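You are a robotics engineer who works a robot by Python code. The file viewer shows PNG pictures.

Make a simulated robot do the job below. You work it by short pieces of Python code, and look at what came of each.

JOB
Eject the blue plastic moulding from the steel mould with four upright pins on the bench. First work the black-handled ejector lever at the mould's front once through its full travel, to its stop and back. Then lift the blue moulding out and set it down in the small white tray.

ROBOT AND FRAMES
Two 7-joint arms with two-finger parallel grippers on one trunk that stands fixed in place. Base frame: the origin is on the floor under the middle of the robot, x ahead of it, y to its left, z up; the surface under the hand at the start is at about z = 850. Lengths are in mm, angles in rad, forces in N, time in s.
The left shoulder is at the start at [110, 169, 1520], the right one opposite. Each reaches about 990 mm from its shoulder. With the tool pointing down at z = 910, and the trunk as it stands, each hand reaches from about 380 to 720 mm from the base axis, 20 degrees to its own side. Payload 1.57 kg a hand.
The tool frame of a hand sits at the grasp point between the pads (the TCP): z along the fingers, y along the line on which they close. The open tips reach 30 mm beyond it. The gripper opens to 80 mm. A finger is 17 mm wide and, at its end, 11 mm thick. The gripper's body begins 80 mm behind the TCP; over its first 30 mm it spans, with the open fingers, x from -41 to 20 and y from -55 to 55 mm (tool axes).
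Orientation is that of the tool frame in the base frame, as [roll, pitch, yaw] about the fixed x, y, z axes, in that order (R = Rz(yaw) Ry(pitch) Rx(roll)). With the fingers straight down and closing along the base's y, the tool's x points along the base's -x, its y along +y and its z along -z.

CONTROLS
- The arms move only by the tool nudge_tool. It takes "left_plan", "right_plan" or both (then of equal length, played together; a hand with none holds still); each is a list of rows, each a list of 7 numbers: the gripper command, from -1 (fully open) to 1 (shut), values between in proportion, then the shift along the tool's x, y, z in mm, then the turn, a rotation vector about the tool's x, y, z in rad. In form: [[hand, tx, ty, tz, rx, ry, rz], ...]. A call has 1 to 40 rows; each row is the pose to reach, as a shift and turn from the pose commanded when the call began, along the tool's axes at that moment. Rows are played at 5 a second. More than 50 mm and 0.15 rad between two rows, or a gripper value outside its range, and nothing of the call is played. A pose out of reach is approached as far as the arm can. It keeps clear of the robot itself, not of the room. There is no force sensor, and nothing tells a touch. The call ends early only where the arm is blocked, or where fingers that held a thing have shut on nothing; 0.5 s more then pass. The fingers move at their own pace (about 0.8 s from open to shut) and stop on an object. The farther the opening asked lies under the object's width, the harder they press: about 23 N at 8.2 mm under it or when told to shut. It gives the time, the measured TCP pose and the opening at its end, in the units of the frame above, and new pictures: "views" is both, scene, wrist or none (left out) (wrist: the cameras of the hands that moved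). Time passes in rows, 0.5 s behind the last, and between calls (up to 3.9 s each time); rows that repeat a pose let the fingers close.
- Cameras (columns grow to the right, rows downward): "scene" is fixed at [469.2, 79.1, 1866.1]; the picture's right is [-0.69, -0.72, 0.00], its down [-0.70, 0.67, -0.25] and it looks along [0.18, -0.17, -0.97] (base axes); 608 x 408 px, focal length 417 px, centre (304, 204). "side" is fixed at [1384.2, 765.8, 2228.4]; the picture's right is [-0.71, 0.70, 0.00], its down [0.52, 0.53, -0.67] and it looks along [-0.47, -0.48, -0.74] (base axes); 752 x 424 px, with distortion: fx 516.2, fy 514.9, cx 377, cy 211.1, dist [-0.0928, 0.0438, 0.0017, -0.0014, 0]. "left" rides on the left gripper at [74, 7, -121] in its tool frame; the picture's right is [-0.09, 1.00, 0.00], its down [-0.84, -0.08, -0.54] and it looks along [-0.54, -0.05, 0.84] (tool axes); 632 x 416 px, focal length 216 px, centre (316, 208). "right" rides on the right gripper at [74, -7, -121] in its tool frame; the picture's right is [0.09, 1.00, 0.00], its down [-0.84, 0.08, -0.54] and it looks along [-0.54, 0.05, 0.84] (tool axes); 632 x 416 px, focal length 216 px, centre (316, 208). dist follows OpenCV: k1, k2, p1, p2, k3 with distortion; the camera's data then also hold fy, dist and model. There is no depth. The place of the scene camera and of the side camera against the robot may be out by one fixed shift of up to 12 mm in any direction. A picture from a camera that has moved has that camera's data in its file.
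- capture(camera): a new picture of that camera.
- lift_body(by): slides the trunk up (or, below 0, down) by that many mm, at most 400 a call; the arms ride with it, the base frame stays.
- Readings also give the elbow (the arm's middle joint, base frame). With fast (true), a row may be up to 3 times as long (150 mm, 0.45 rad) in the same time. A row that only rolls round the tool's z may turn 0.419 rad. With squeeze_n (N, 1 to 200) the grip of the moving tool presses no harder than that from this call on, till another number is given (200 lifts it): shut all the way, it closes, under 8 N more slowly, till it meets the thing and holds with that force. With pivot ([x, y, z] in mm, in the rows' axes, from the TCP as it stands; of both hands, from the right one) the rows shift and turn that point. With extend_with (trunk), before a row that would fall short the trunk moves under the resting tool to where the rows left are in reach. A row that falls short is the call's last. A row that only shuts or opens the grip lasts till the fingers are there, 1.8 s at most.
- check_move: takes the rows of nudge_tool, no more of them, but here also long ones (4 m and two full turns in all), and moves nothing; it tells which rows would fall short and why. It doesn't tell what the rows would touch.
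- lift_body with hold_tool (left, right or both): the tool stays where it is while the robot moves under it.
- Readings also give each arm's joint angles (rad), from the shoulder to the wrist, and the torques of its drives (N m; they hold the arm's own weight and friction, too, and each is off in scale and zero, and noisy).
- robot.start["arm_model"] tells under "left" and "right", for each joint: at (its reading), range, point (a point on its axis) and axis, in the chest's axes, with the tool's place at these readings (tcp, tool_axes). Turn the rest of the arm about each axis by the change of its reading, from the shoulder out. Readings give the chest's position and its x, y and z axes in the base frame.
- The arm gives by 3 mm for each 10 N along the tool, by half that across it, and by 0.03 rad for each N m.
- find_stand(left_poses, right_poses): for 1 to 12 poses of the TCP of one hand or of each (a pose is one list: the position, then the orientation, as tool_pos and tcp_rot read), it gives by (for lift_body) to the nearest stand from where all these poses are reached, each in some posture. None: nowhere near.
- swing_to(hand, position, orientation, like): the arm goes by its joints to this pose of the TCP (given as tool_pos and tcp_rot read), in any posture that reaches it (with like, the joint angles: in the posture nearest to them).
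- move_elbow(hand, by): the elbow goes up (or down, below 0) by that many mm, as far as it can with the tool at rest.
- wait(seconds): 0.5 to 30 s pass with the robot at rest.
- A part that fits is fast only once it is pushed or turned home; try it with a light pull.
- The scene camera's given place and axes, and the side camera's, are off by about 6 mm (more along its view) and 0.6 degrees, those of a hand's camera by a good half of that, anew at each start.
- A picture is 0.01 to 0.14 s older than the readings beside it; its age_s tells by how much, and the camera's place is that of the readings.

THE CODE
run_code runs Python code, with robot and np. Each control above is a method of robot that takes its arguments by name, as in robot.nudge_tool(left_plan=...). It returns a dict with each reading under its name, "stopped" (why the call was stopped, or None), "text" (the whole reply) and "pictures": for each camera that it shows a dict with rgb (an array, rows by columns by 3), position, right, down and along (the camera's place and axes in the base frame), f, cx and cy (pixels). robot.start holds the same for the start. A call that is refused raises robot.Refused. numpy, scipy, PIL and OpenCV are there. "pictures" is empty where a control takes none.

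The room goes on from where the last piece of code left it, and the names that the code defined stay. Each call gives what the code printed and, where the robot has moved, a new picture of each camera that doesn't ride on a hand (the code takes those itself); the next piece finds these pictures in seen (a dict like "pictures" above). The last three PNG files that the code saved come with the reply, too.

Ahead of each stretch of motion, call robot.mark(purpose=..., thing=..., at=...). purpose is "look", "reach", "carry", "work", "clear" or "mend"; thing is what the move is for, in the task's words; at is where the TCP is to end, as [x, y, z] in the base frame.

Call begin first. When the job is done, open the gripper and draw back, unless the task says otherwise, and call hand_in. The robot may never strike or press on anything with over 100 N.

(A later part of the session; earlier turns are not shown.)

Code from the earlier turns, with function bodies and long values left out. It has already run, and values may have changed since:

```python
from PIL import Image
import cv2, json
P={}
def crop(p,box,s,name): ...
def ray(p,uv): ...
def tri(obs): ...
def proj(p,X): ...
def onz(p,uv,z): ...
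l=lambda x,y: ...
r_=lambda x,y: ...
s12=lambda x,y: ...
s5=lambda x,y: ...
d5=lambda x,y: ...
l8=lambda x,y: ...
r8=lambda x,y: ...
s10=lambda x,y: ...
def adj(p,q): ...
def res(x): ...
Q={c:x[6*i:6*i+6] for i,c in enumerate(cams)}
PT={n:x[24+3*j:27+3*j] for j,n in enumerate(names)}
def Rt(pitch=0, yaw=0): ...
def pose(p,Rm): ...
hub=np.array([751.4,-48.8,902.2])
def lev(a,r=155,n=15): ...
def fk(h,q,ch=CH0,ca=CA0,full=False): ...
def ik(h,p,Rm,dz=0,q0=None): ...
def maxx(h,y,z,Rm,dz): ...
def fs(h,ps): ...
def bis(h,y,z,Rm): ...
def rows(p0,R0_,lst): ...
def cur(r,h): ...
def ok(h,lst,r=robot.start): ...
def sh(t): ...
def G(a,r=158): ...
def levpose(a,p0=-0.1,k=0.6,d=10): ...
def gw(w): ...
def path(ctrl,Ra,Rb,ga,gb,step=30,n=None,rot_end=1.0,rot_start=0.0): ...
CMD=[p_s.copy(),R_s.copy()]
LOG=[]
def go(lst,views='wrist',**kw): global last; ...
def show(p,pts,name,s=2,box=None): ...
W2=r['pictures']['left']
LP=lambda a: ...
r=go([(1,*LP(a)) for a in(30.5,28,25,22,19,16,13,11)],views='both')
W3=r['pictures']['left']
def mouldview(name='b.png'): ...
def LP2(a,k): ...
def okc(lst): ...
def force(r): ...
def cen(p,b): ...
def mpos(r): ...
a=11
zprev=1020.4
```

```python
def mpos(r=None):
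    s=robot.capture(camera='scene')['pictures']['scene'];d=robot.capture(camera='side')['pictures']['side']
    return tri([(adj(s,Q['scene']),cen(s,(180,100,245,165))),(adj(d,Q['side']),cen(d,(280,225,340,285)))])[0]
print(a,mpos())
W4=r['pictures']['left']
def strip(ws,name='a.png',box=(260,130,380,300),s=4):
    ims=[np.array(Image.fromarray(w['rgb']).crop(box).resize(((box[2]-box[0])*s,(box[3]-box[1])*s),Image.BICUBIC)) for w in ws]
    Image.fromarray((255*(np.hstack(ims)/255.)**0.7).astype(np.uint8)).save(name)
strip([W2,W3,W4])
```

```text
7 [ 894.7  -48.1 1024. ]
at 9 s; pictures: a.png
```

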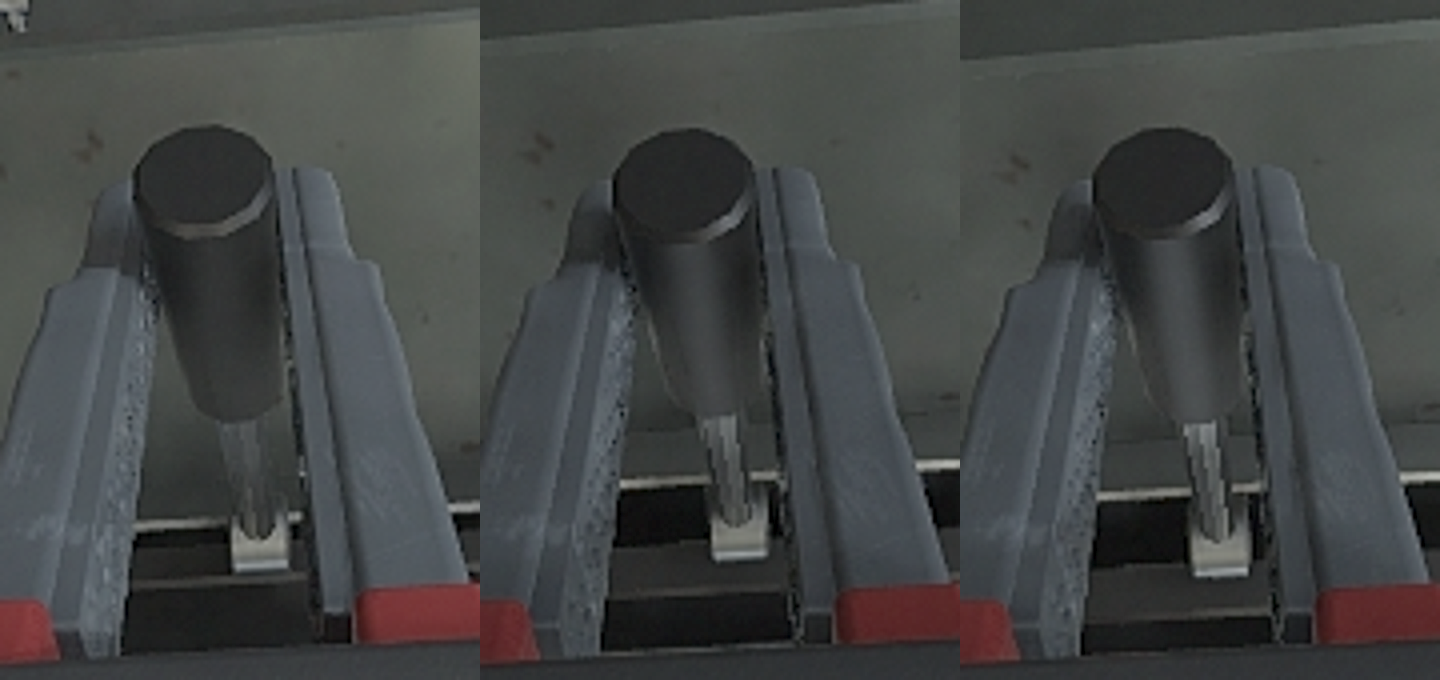

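```python
zprev=1024.0;Ws=[W4]
while a>-6:
    r=go([(1,*LP2(a-2,0.3)),(1,*LP2(a-4,0.3))],views='wrist');a-=4;Ws.append(r['pictures']['left'])
    m=mpos();e=r['left_tool_pos'][2]-CMD[0][2];print('a',a,'moulding',m,'rise',m[2]-zprev)
    if r['stopped'] or e>4.5 or m[2]-zprev<1.8:break
    zprev=m[2]
strip(Ws[-3:]);_=mouldview();show(Ws[-1],[hub,G(a),G(a,187),G(a,118)],'c.png')
```

```text
stopped None t 9.4 pos [590.9 -49.3 923.7] err [0.3 1.2 3.7] rerr [ 0.002 -0.008  0.001] w 20.9
  q [0.176, 0.613, -0.599, -0.284, -0.07, -0.12, 1.094] tau [-0.4, -5.54, -1.42, -6.69, 0.29, -1.44, -0.01] chest [3.3, -0.6, 1434.3]
a 3 moulding [ 894.9  -48.2 1026.7] rise 2.7000000000000455
stopped None t 10.4 pos [589.7 -49.7 913.2] err [-0.5  0.8  4.3] rerr [ 0.002 -0.008 -0.001] w 20.9
  q [0.18, 0.599, -0.597, -0.284, -0.236, -0.117, 1.237] tau [-0.15, -3.63, -0.41, -6.93, 0.23, -0.91, 0.0] chest [2.8, -0.9, 1433.9]
a -1 moulding [ 894.5  -47.9 1030.4] rise 3.7000000000000455
stopped stopped in row 2 (left hand): the arm was blocked; the commanded pose is now the measured one t 11.4 pos [588.9 -49.7 911.4] err [-1.7  0.8 13.6] rerr [ 0.001  0.006 -0.   ] w 20.9
  q [0.187, 0.595, -0.6, -0.283, -0.278, -0.115, 1.279] tau [0.84, 3.86, 1.04, -3.31, -0.36, 0.18, 0.12] chest [3.0, -1.0, 1433.9]
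a -5 moulding [ 894.6  -48.  1029.9] rise -0.5
[213.76 134.53] [308.62 256.2 ] (array([ 895.2,  -48.2, 1004.4]), [0.2, 0.2])
[211.34 130.09] [307.8  250.78] (array([ 894.5,  -48. , 1030. ]), [0.3, 0.3])
at 11 s; pictures: scene, side, a.png, b.png, c.png
```

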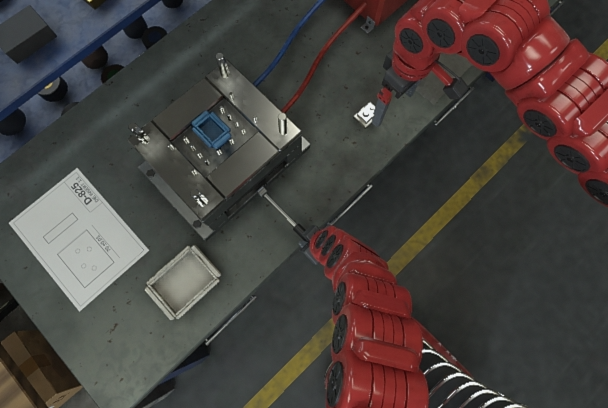

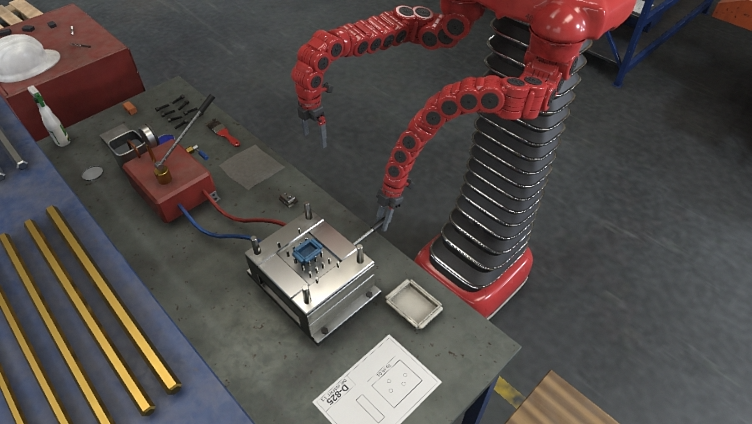

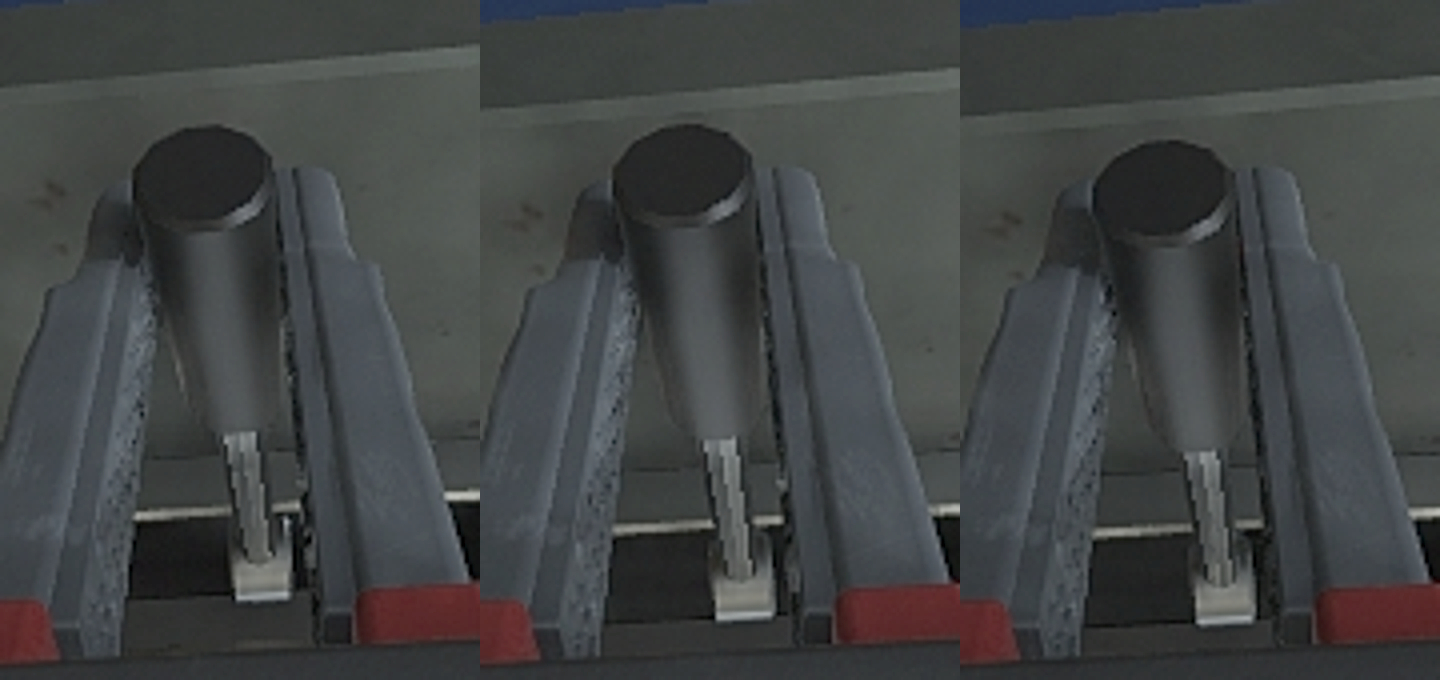

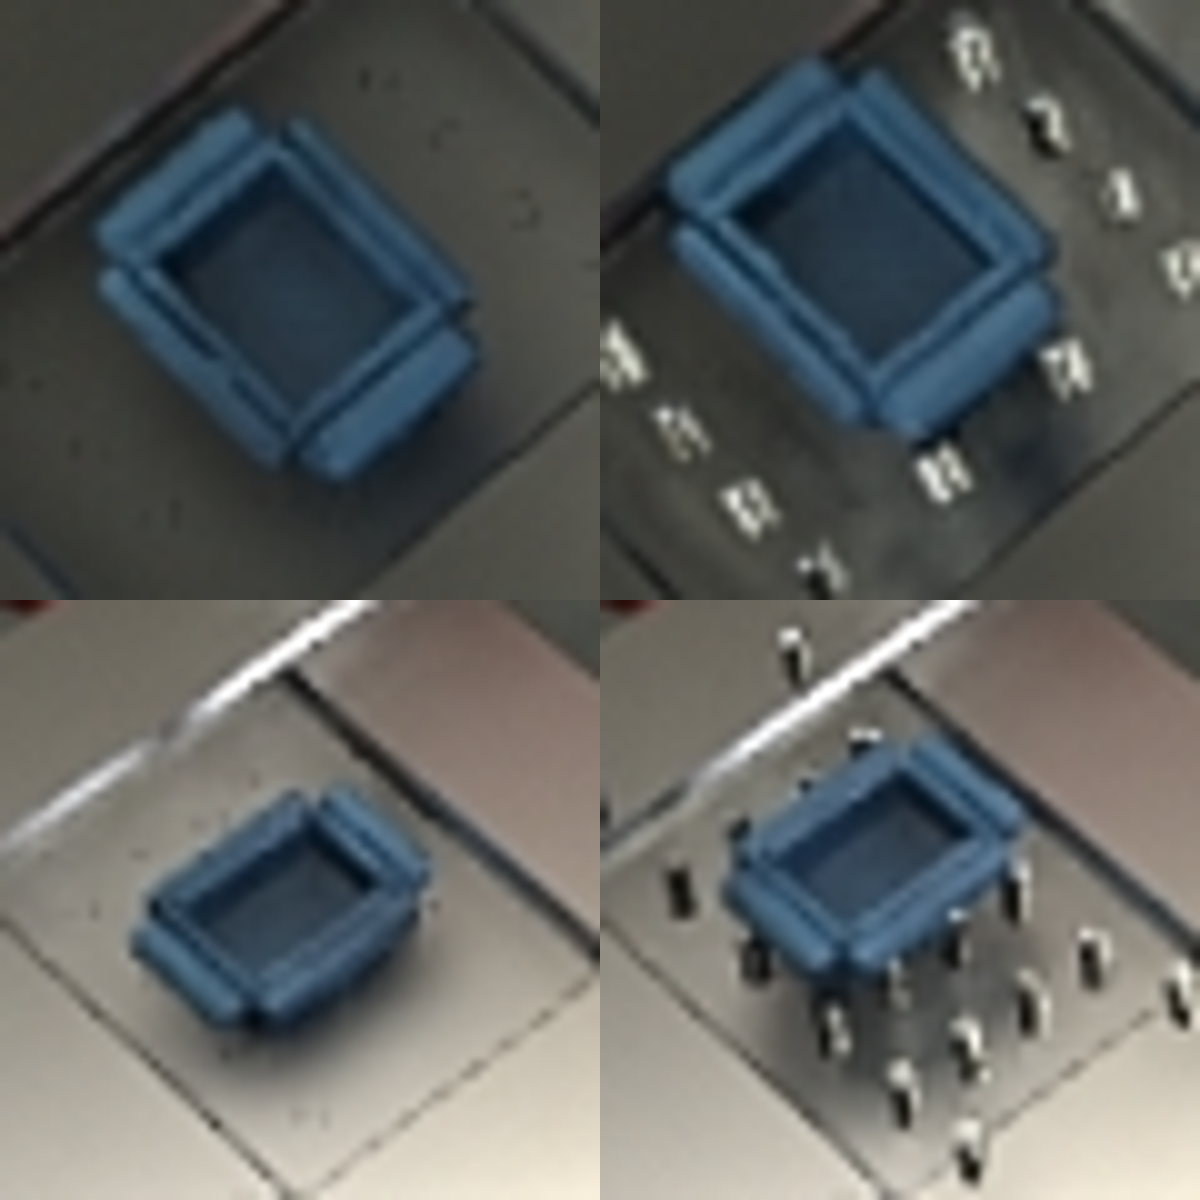

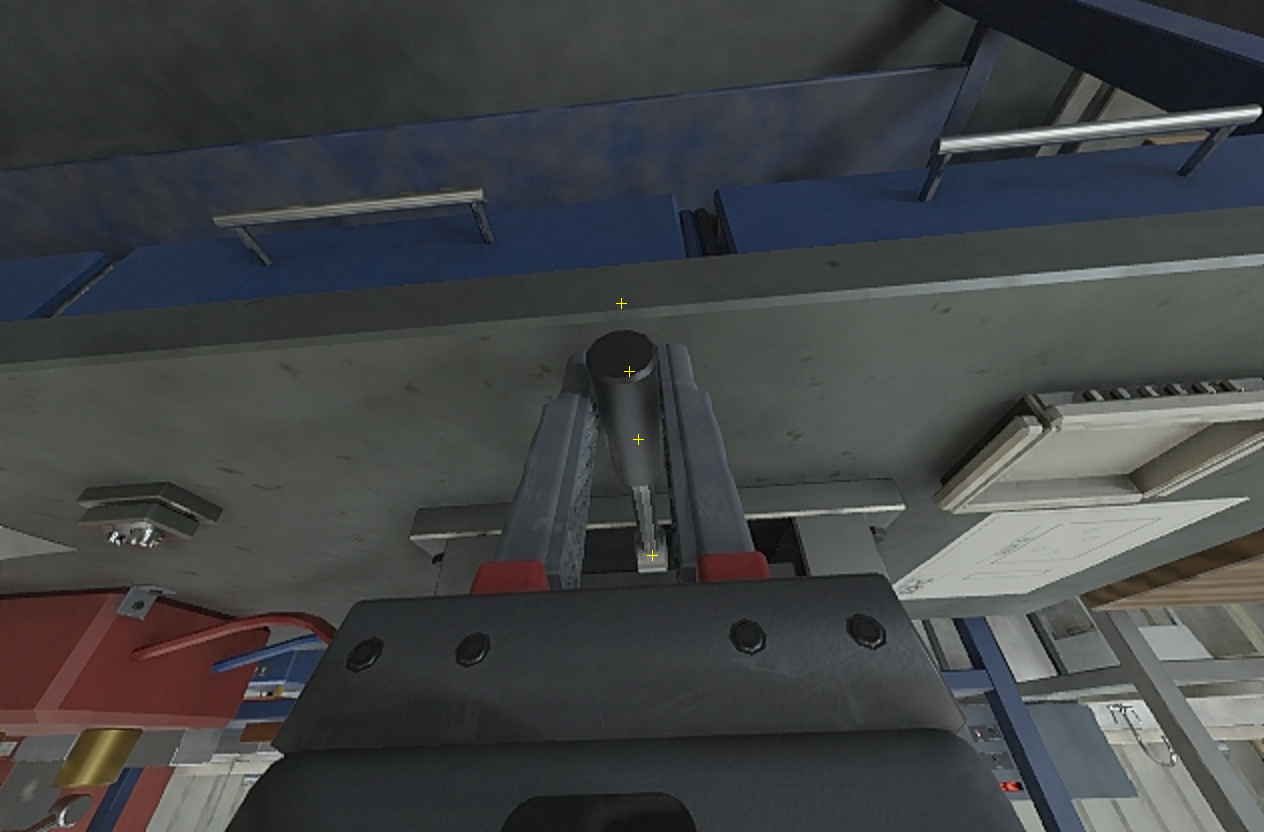

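```python
CMD[0],CMD[1]=cur(last,'left');print(CMD[0],last['left_tcp_rot'])
hub[1]=-50.0
pit_now=np.arctan2(CMD[1][0,2],-CMD[1][2,2]);print(pit_now)
g=CMD[0]+8*CMD[1][:,2]-hub;rg_=np.hypot(g[0],g[2]);a0=np.degrees(np.arctan2(g[2],-g[0]));print(rg_,a0)
def LP3(a,pe):
    Rm=Rt(pit_now+(pe-pit_now)*(a-a0)/(32-a0));return G(a,rg_)-8*Rm[:,2],Rm
for pe in(-0.1,0,0.1):
    ret=[(1,*LP3(a,pe)) for a in(2,5,8.5,12,15.5,19,22.5,26,29,31,32.3)]
    pe_,Re=ret[-1][1:]
    for pit in(0.85,0.9):
        Rm=Rt(pit);pgm=np.array([874,-49,1014]);prem=pgm-90*Rm[:,2]
        nx=path([pe_,pe_+[0,0,90],prem+[-70,0,40],prem],Re,Rm,gw(45),-1,rot_start=0.2)
        print(pe,pit,prem.round(),len(ret+nx),okc(ret+nx))
```

```text
[588.9 -49.7 911.4] [3.14, 0.344, 3.141]
0.3440008328341969
159.8106652206267 0.5982794753112187
-0.1 0.85 [ 806.  -49. 1073.] 26 every row is in reach
-0.1 0.9 [ 804.  -49. 1070.] 27 every row is in reach
0 0.85 [ 806.  -49. 1073.] 25 every row is in reach
0 0.9 [ 804.  -49. 1070.] 26 left hand would fall short: row 19 (row 19: joint 2, 3 at its end (1 is at the shoulder); short by 22.0 mm and 0.105 rad; another posture of the arm reaches the last pose; with extend_with the robot looks for a place from which the rows are in reach)
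0.1 0.85 [ 806.  -49. 1073.] 23 every row is in reach
0.1 0.9 [ 804.  -49. 1070.] 24 left hand would fall short: row 16, 17, 18, 19 (row 16: joint 2, 3 at its end (1 is at the shoulder); short by 24.0 mm and 0.087 rad; another posture of the arm reaches the last pose; with extend_with the robot looks for a place from which the rows are in reac
at 11 s; pictures: scene, side
```

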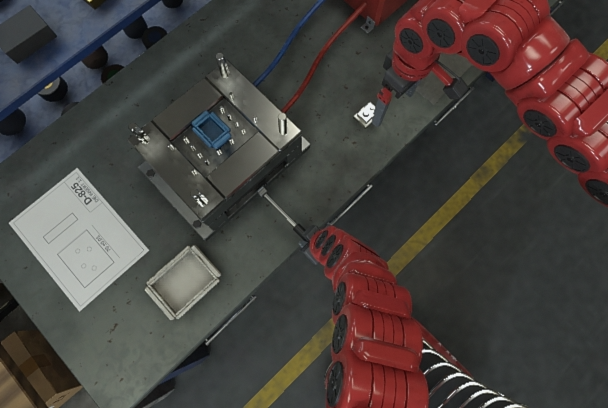

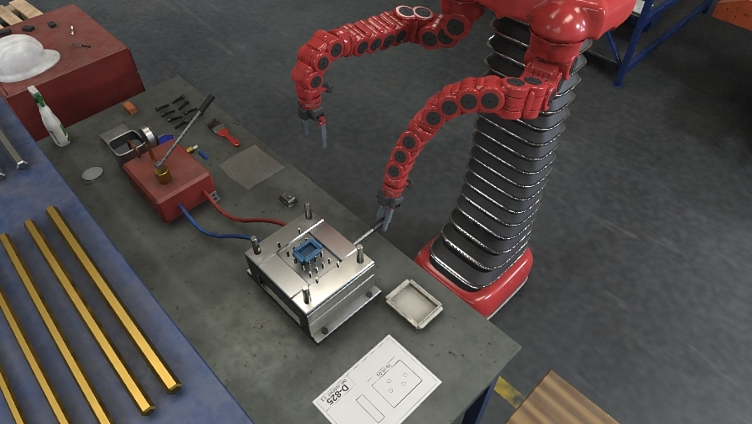

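```python
ret=[(1,*LP3(a,0.0)) for a in(2,5,8.5,12,15.5,19,22.5,26,29,31,32.3)]
robot.mark(purpose='work',thing='black-handled ejector lever',at=[float(a) for a in ret[-1][1]])
r=go(ret)
W5=r['pictures']['left'];_=mouldview();show(W5,[hub,G(32),G(32,187),G(32,118)],'a.png')
```

```text
stopped None t 14.1 pos [615.2 -49.6 991.4] err [-1.1  0.4 -4.2] rerr [ 0.003 -0.    -0.004] w 21.0
  q [0.278, 0.543, -0.476, -0.098, 0.052, -0.407, 0.656] tau [0.0, 19.46, 1.47, 9.6, -0.25, 2.21, 0.04] chest [5.2, -1.5, 1434.8]
[213.76 134.53] [308.62 256.2 ] (array([ 895.2,  -48.2, 1004.4]), [0.2, 0.2])
[213.74 134.57] [308.6  256.22] (array([ 895.3,  -48.1, 1004.3]), [0.1, 0.1])
at 14 s; pictures: scene, side, b.png, a.png
```

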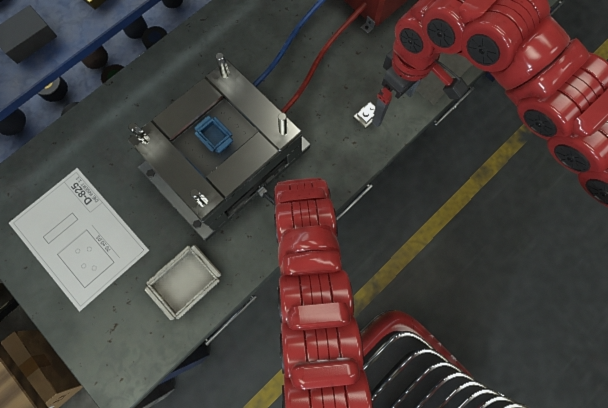

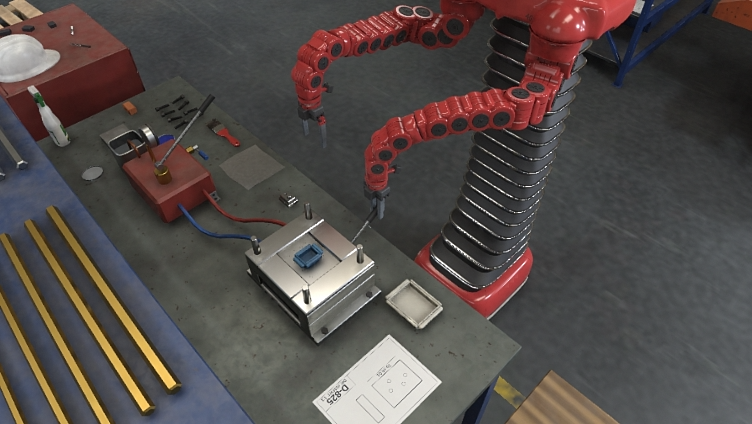

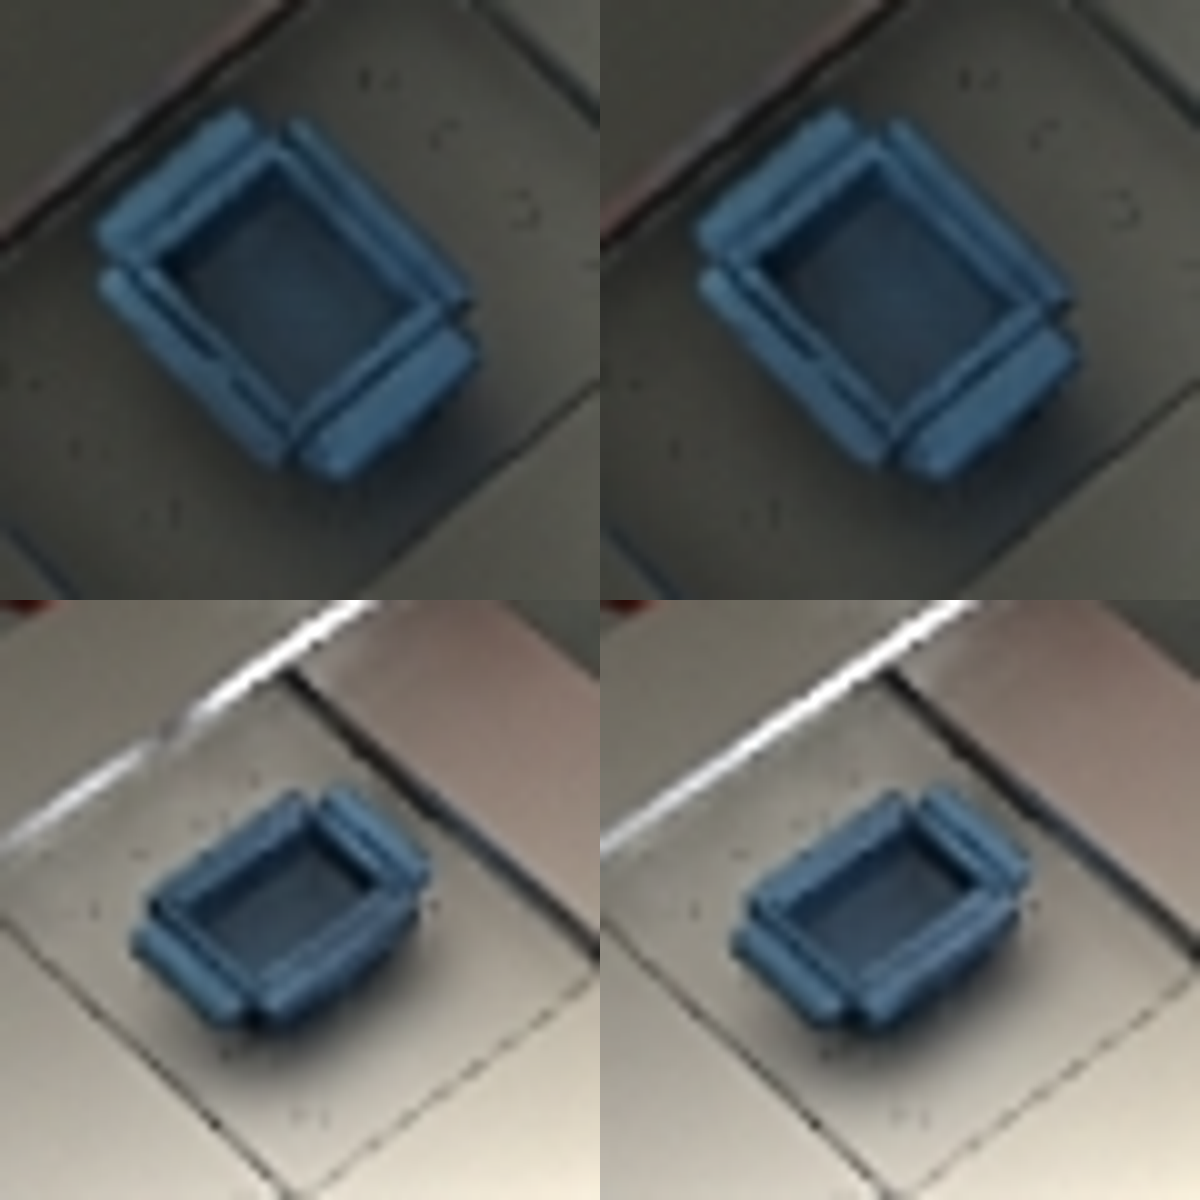

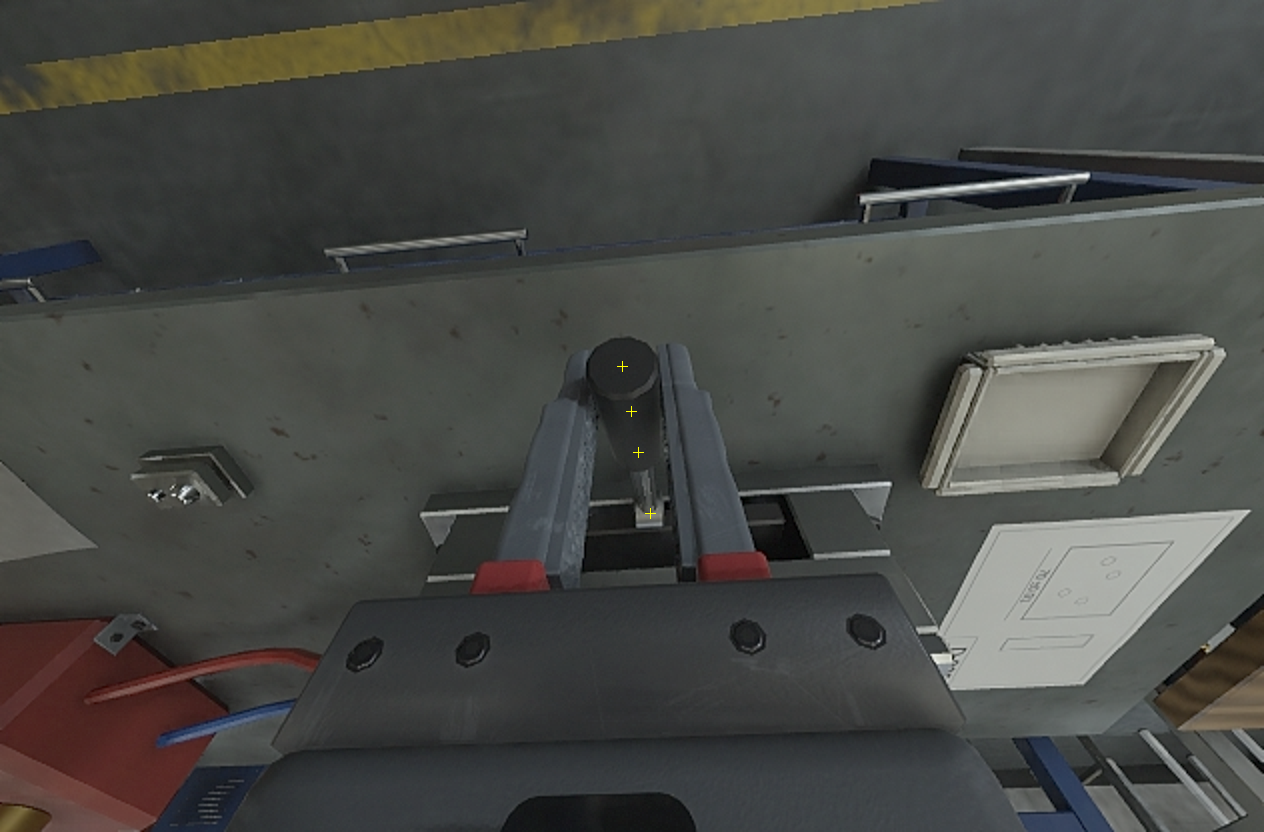

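```python
d=robot.capture(camera='side')['pictures']['side']
f=lambda p,b,s:np.array(Image.fromarray(p['rgb']).crop(b).resize(((b[2]-b[0])*s,(b[3]-b[1])*s),Image.BICUBIC))
b=(345,195,395,250);ims=[f(P['side'],b,14),f(d,b,14)]
Dq=adj(P['side'],Q['side'])
for im in ims:
    for rr in(60,80,100,118,140,187):
        u=(proj(Dq,G(32,rr)+[0,1.2,0])-b[:2])*14;cv2.drawMarker(im,(int(u[0]),int(u[1])),(255,255,0),cv2.MARKER_CROSS,10,1)
Image.fromarray(np.hstack(ims)).save('a.png')
print((proj(Dq,G(32,110))-proj(Dq,G(31,110)))*14)
show(W2,[hub,G(32,187),G(30,187),G(32,118)],'b.png',6,(240,140,400,300))
show(W5,[hub,G(32,187),G(30,187),G(32,118)],'c.png',6,(240,140,400,300))
for w,(c,Rm,rr) in((W2,LOG[1]),(W5,LOG[-1])):
    p,Rm=cur(rr,'left');print(Rm.T@(w['position']-p),Rm.T@w['along'],w['age_s'])
```

```text
[-3.30643749 -2.30715007]
[  74.64924704    7.61191502 -118.27953612] [-0.5391695  -0.0461459   0.84089055] 0.017
[  76.18431759    7.03813658 -119.75414142] [-0.53929736 -0.04925158  0.84066103] 0.027
at 14 s; pictures: a.png, b.png, c.png
```

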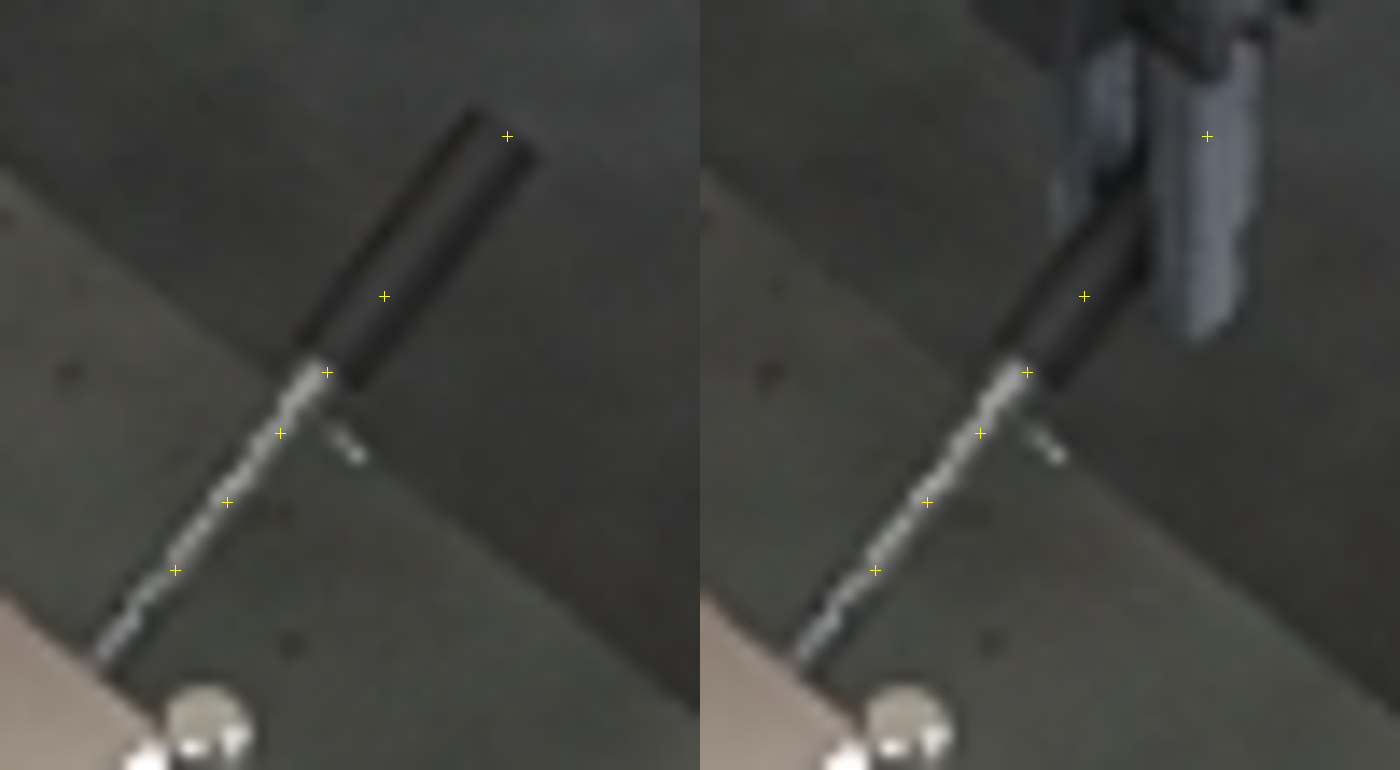

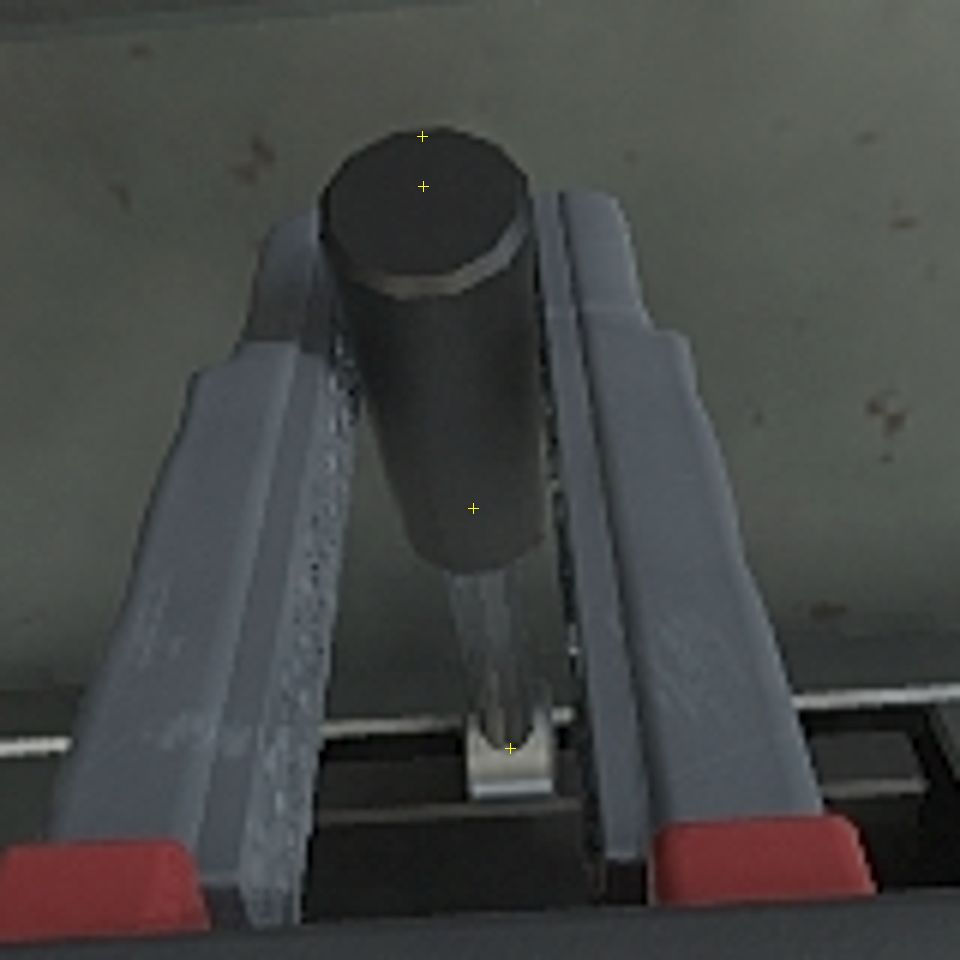

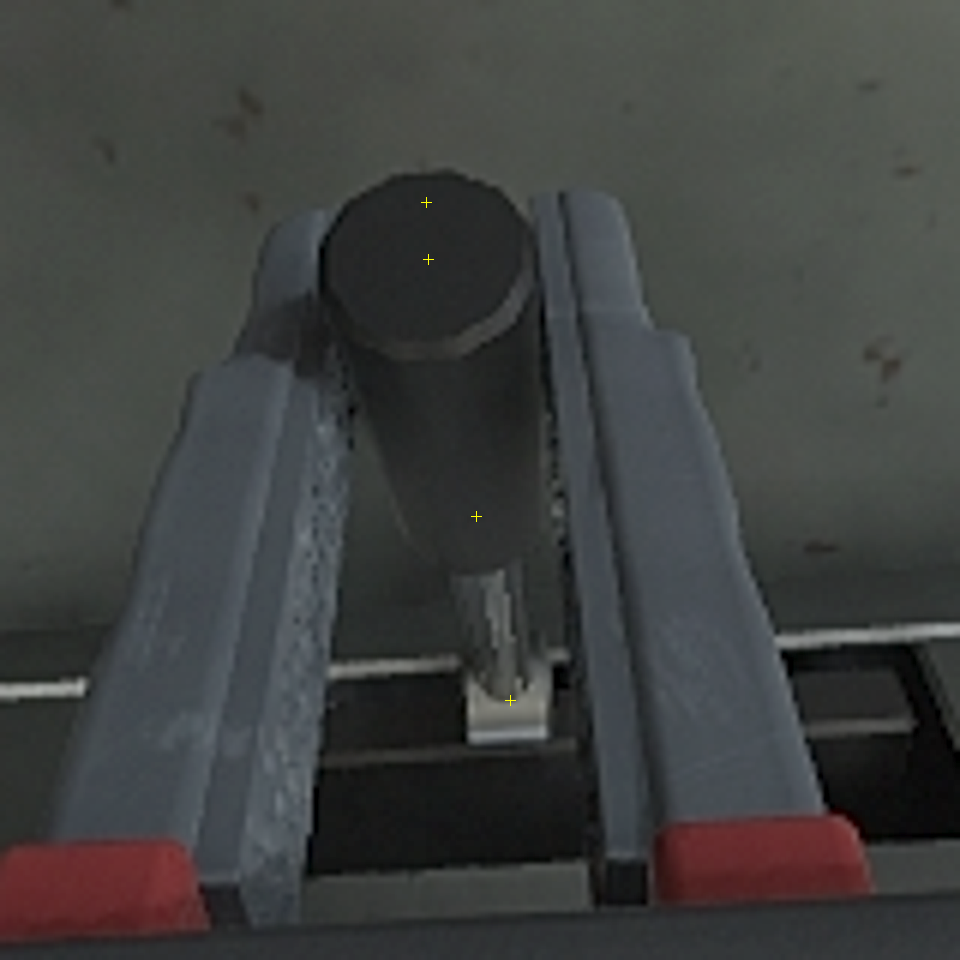

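```python
pit=0.87
Rm_=Rt(pit);pgm=np.array([876,-49.5,1014]);prem=pgm-90*Rm_[:,2]
pe_,Re=CMD[0].copy(),CMD[1].copy()
nx=[(gw(45),pe_,Re)]+path([pe_,pe_+[0,0,85],prem+[-75,0,35],prem],Re,Rm_,gw(45),-1,rot_start=0.25)
t=okc(nx);print(t,len(nx))
for g_,p_,R__ in nx:print(p_.round(),(p_+R__@[0,0,30]).round(),(p_+R__@[74,7,-121]).round())
if t.startswith('every'):
    robot.mark(purpose='clear',thing='black-handled ejector lever',at=[float(a) for a in pe_])
    r=go(nx[:1],views='none')
    robot.mark(purpose='reach',thing='blue plastic moulding',at=[float(a) for a in pgm])
    r=go(nx[1:])
    W6=r['pictures']['left'];show(W6,list(PT.values()),'a.png')
```

```text
every row is in reach 16
[616. -50. 996.] [616. -50. 966.] [ 543.  -43. 1117.]
[ 616.  -50. 1003.] [616. -50. 973.] [ 543.  -43. 1124.]
[ 617.  -50. 1015.] [617. -50. 985.] [ 544.  -43. 1136.]
[ 619.  -50. 1030.] [ 619.  -50. 1000.] [ 546.  -43. 1151.]
[ 624.  -50. 1048.] [ 624.  -50. 1018.] [ 550.  -43. 1169.]
[ 633.  -50. 1066.] [ 634.  -50. 1036.] [ 555.  -43. 1185.]
[ 648.  -50. 1082.] [ 652.  -50. 1053.] [ 559.  -43. 1192.]
[ 669.  -50. 1092.] [ 676.  -50. 1063.] [ 569.  -43. 1193.]
[ 692.  -50. 1097.] [ 702.  -50. 1068.] [ 582.  -43. 1186.]
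[ 715.  -50. 1097.] [ 728.  -50. 1070.] [ 597.  -43. 1175.]
[ 737.  -50. 1095.] [ 753.  -50. 1069.] [ 612.  -43. 1160.]
[ 758.  -50. 1090.] [ 775.  -50. 1066.] [ 626.  -43. 1144.]
[ 775.  -50. 1085.] [ 795.  -50. 1062.] [ 640.  -43. 1128.]
[ 789.  -50. 1080.] [ 811.  -50. 1058.] [ 652.  -43. 1113.]
[ 800.  -50. 1075.] [ 823.  -50. 1055.] [ 661.  -43. 1101.]
[ 807.  -50. 1072.] [ 830.  -50. 1053.] [ 667.  -42. 1093.]
stopped None t 15.2 pos [616.7 -50.8 992.3] err [ 0.4 -0.8 -3.3] rerr [ 0.004  0.002 -0.004] w 45.1
  q [0.267, 0.541, -0.469, -0.093, 0.045, -0.412, 0.654] tau [-0.07, 12.21, 0.2, 2.19, -0.08, 0.06, -0.05] chest [5.5, -1.4, 1434.9]
stopped None t 18.7 pos [ 807.5  -51.6 1070.3] err [ 0.3 -2.1 -1.7] rerr [0.003 0.001 0.001] w 78.1
  q [0.311, 0.494, -0.494, -0.07, -0.948, -0.237, 1.229] tau [0.33, 13.73, -1.44, 3.1, -0.88, 0.36, -0.02] chest [3.9, -1.9, 1433.6]
at 19 s; pictures: scene, side, a.png
```

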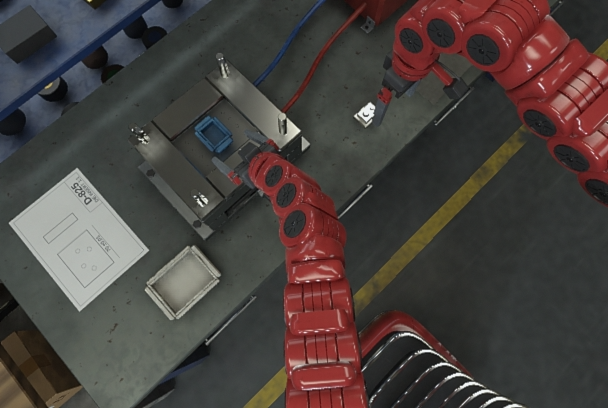

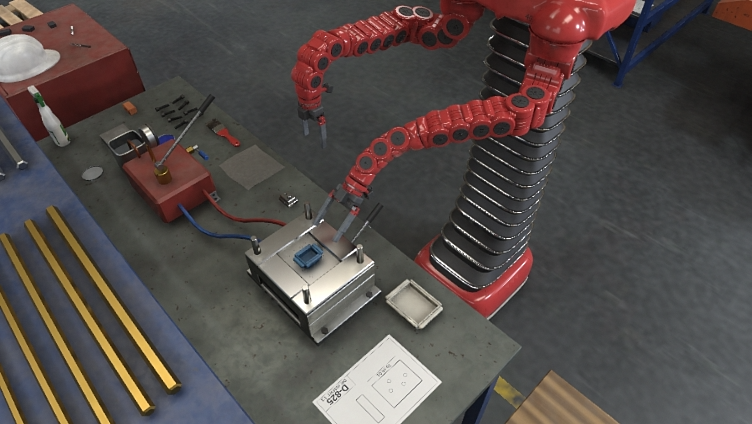

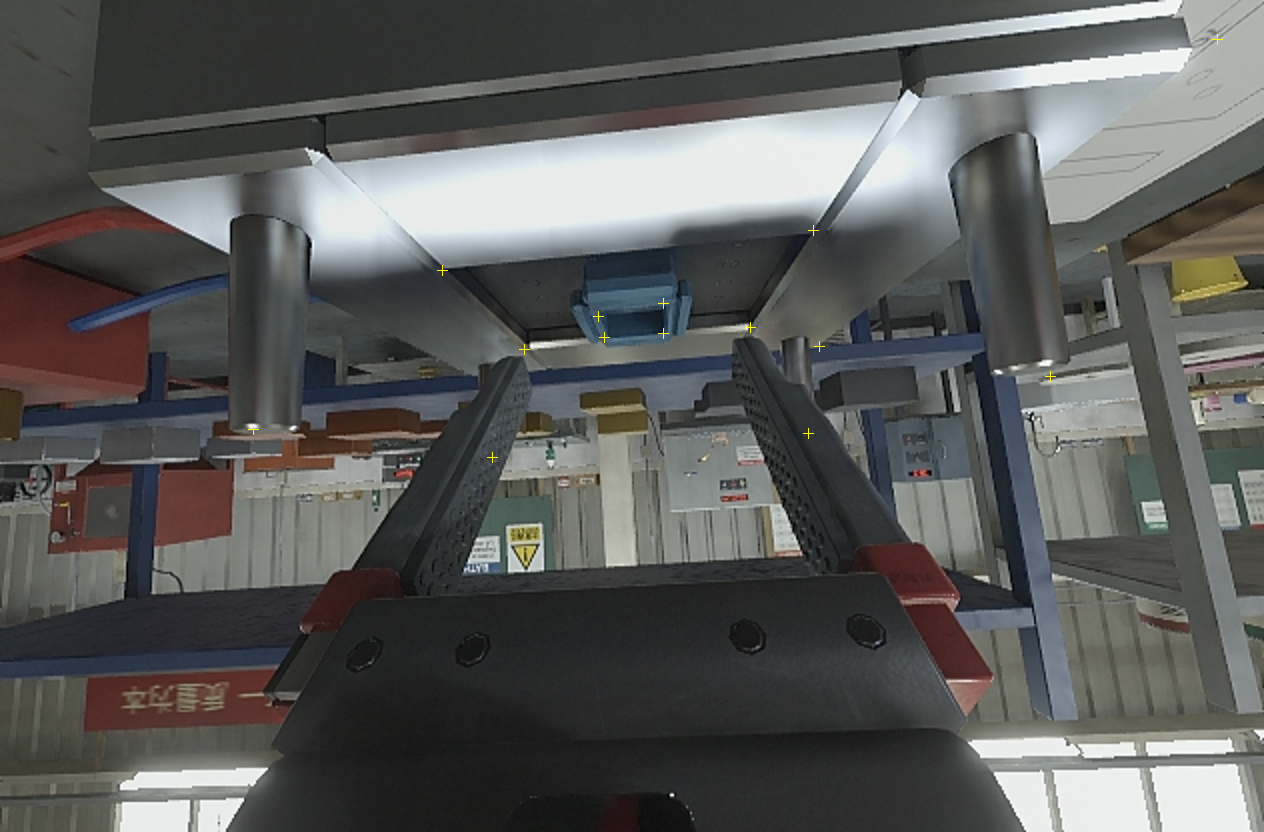

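```python
show(W6,[],'a.png',7,(210,100,420,200))
s=robot.capture(camera='scene')['pictures']['scene'];d=robot.capture(camera='side')['pictures']['side']
p,Rm=cur(r,'left')
tp=[p+Rm@[0,sg*45,30] for sg in(-1,1)]+[p+Rm@[74,7,-121]]
show(adj(d,Q['side']),tp,'b.png',9,(280,160,400,280))
show(adj(s,Q['scene']),tp,'c.png',9,(185,105,305,215))
```

```text
at 19 s; pictures: a.png, b.png, c.png
```

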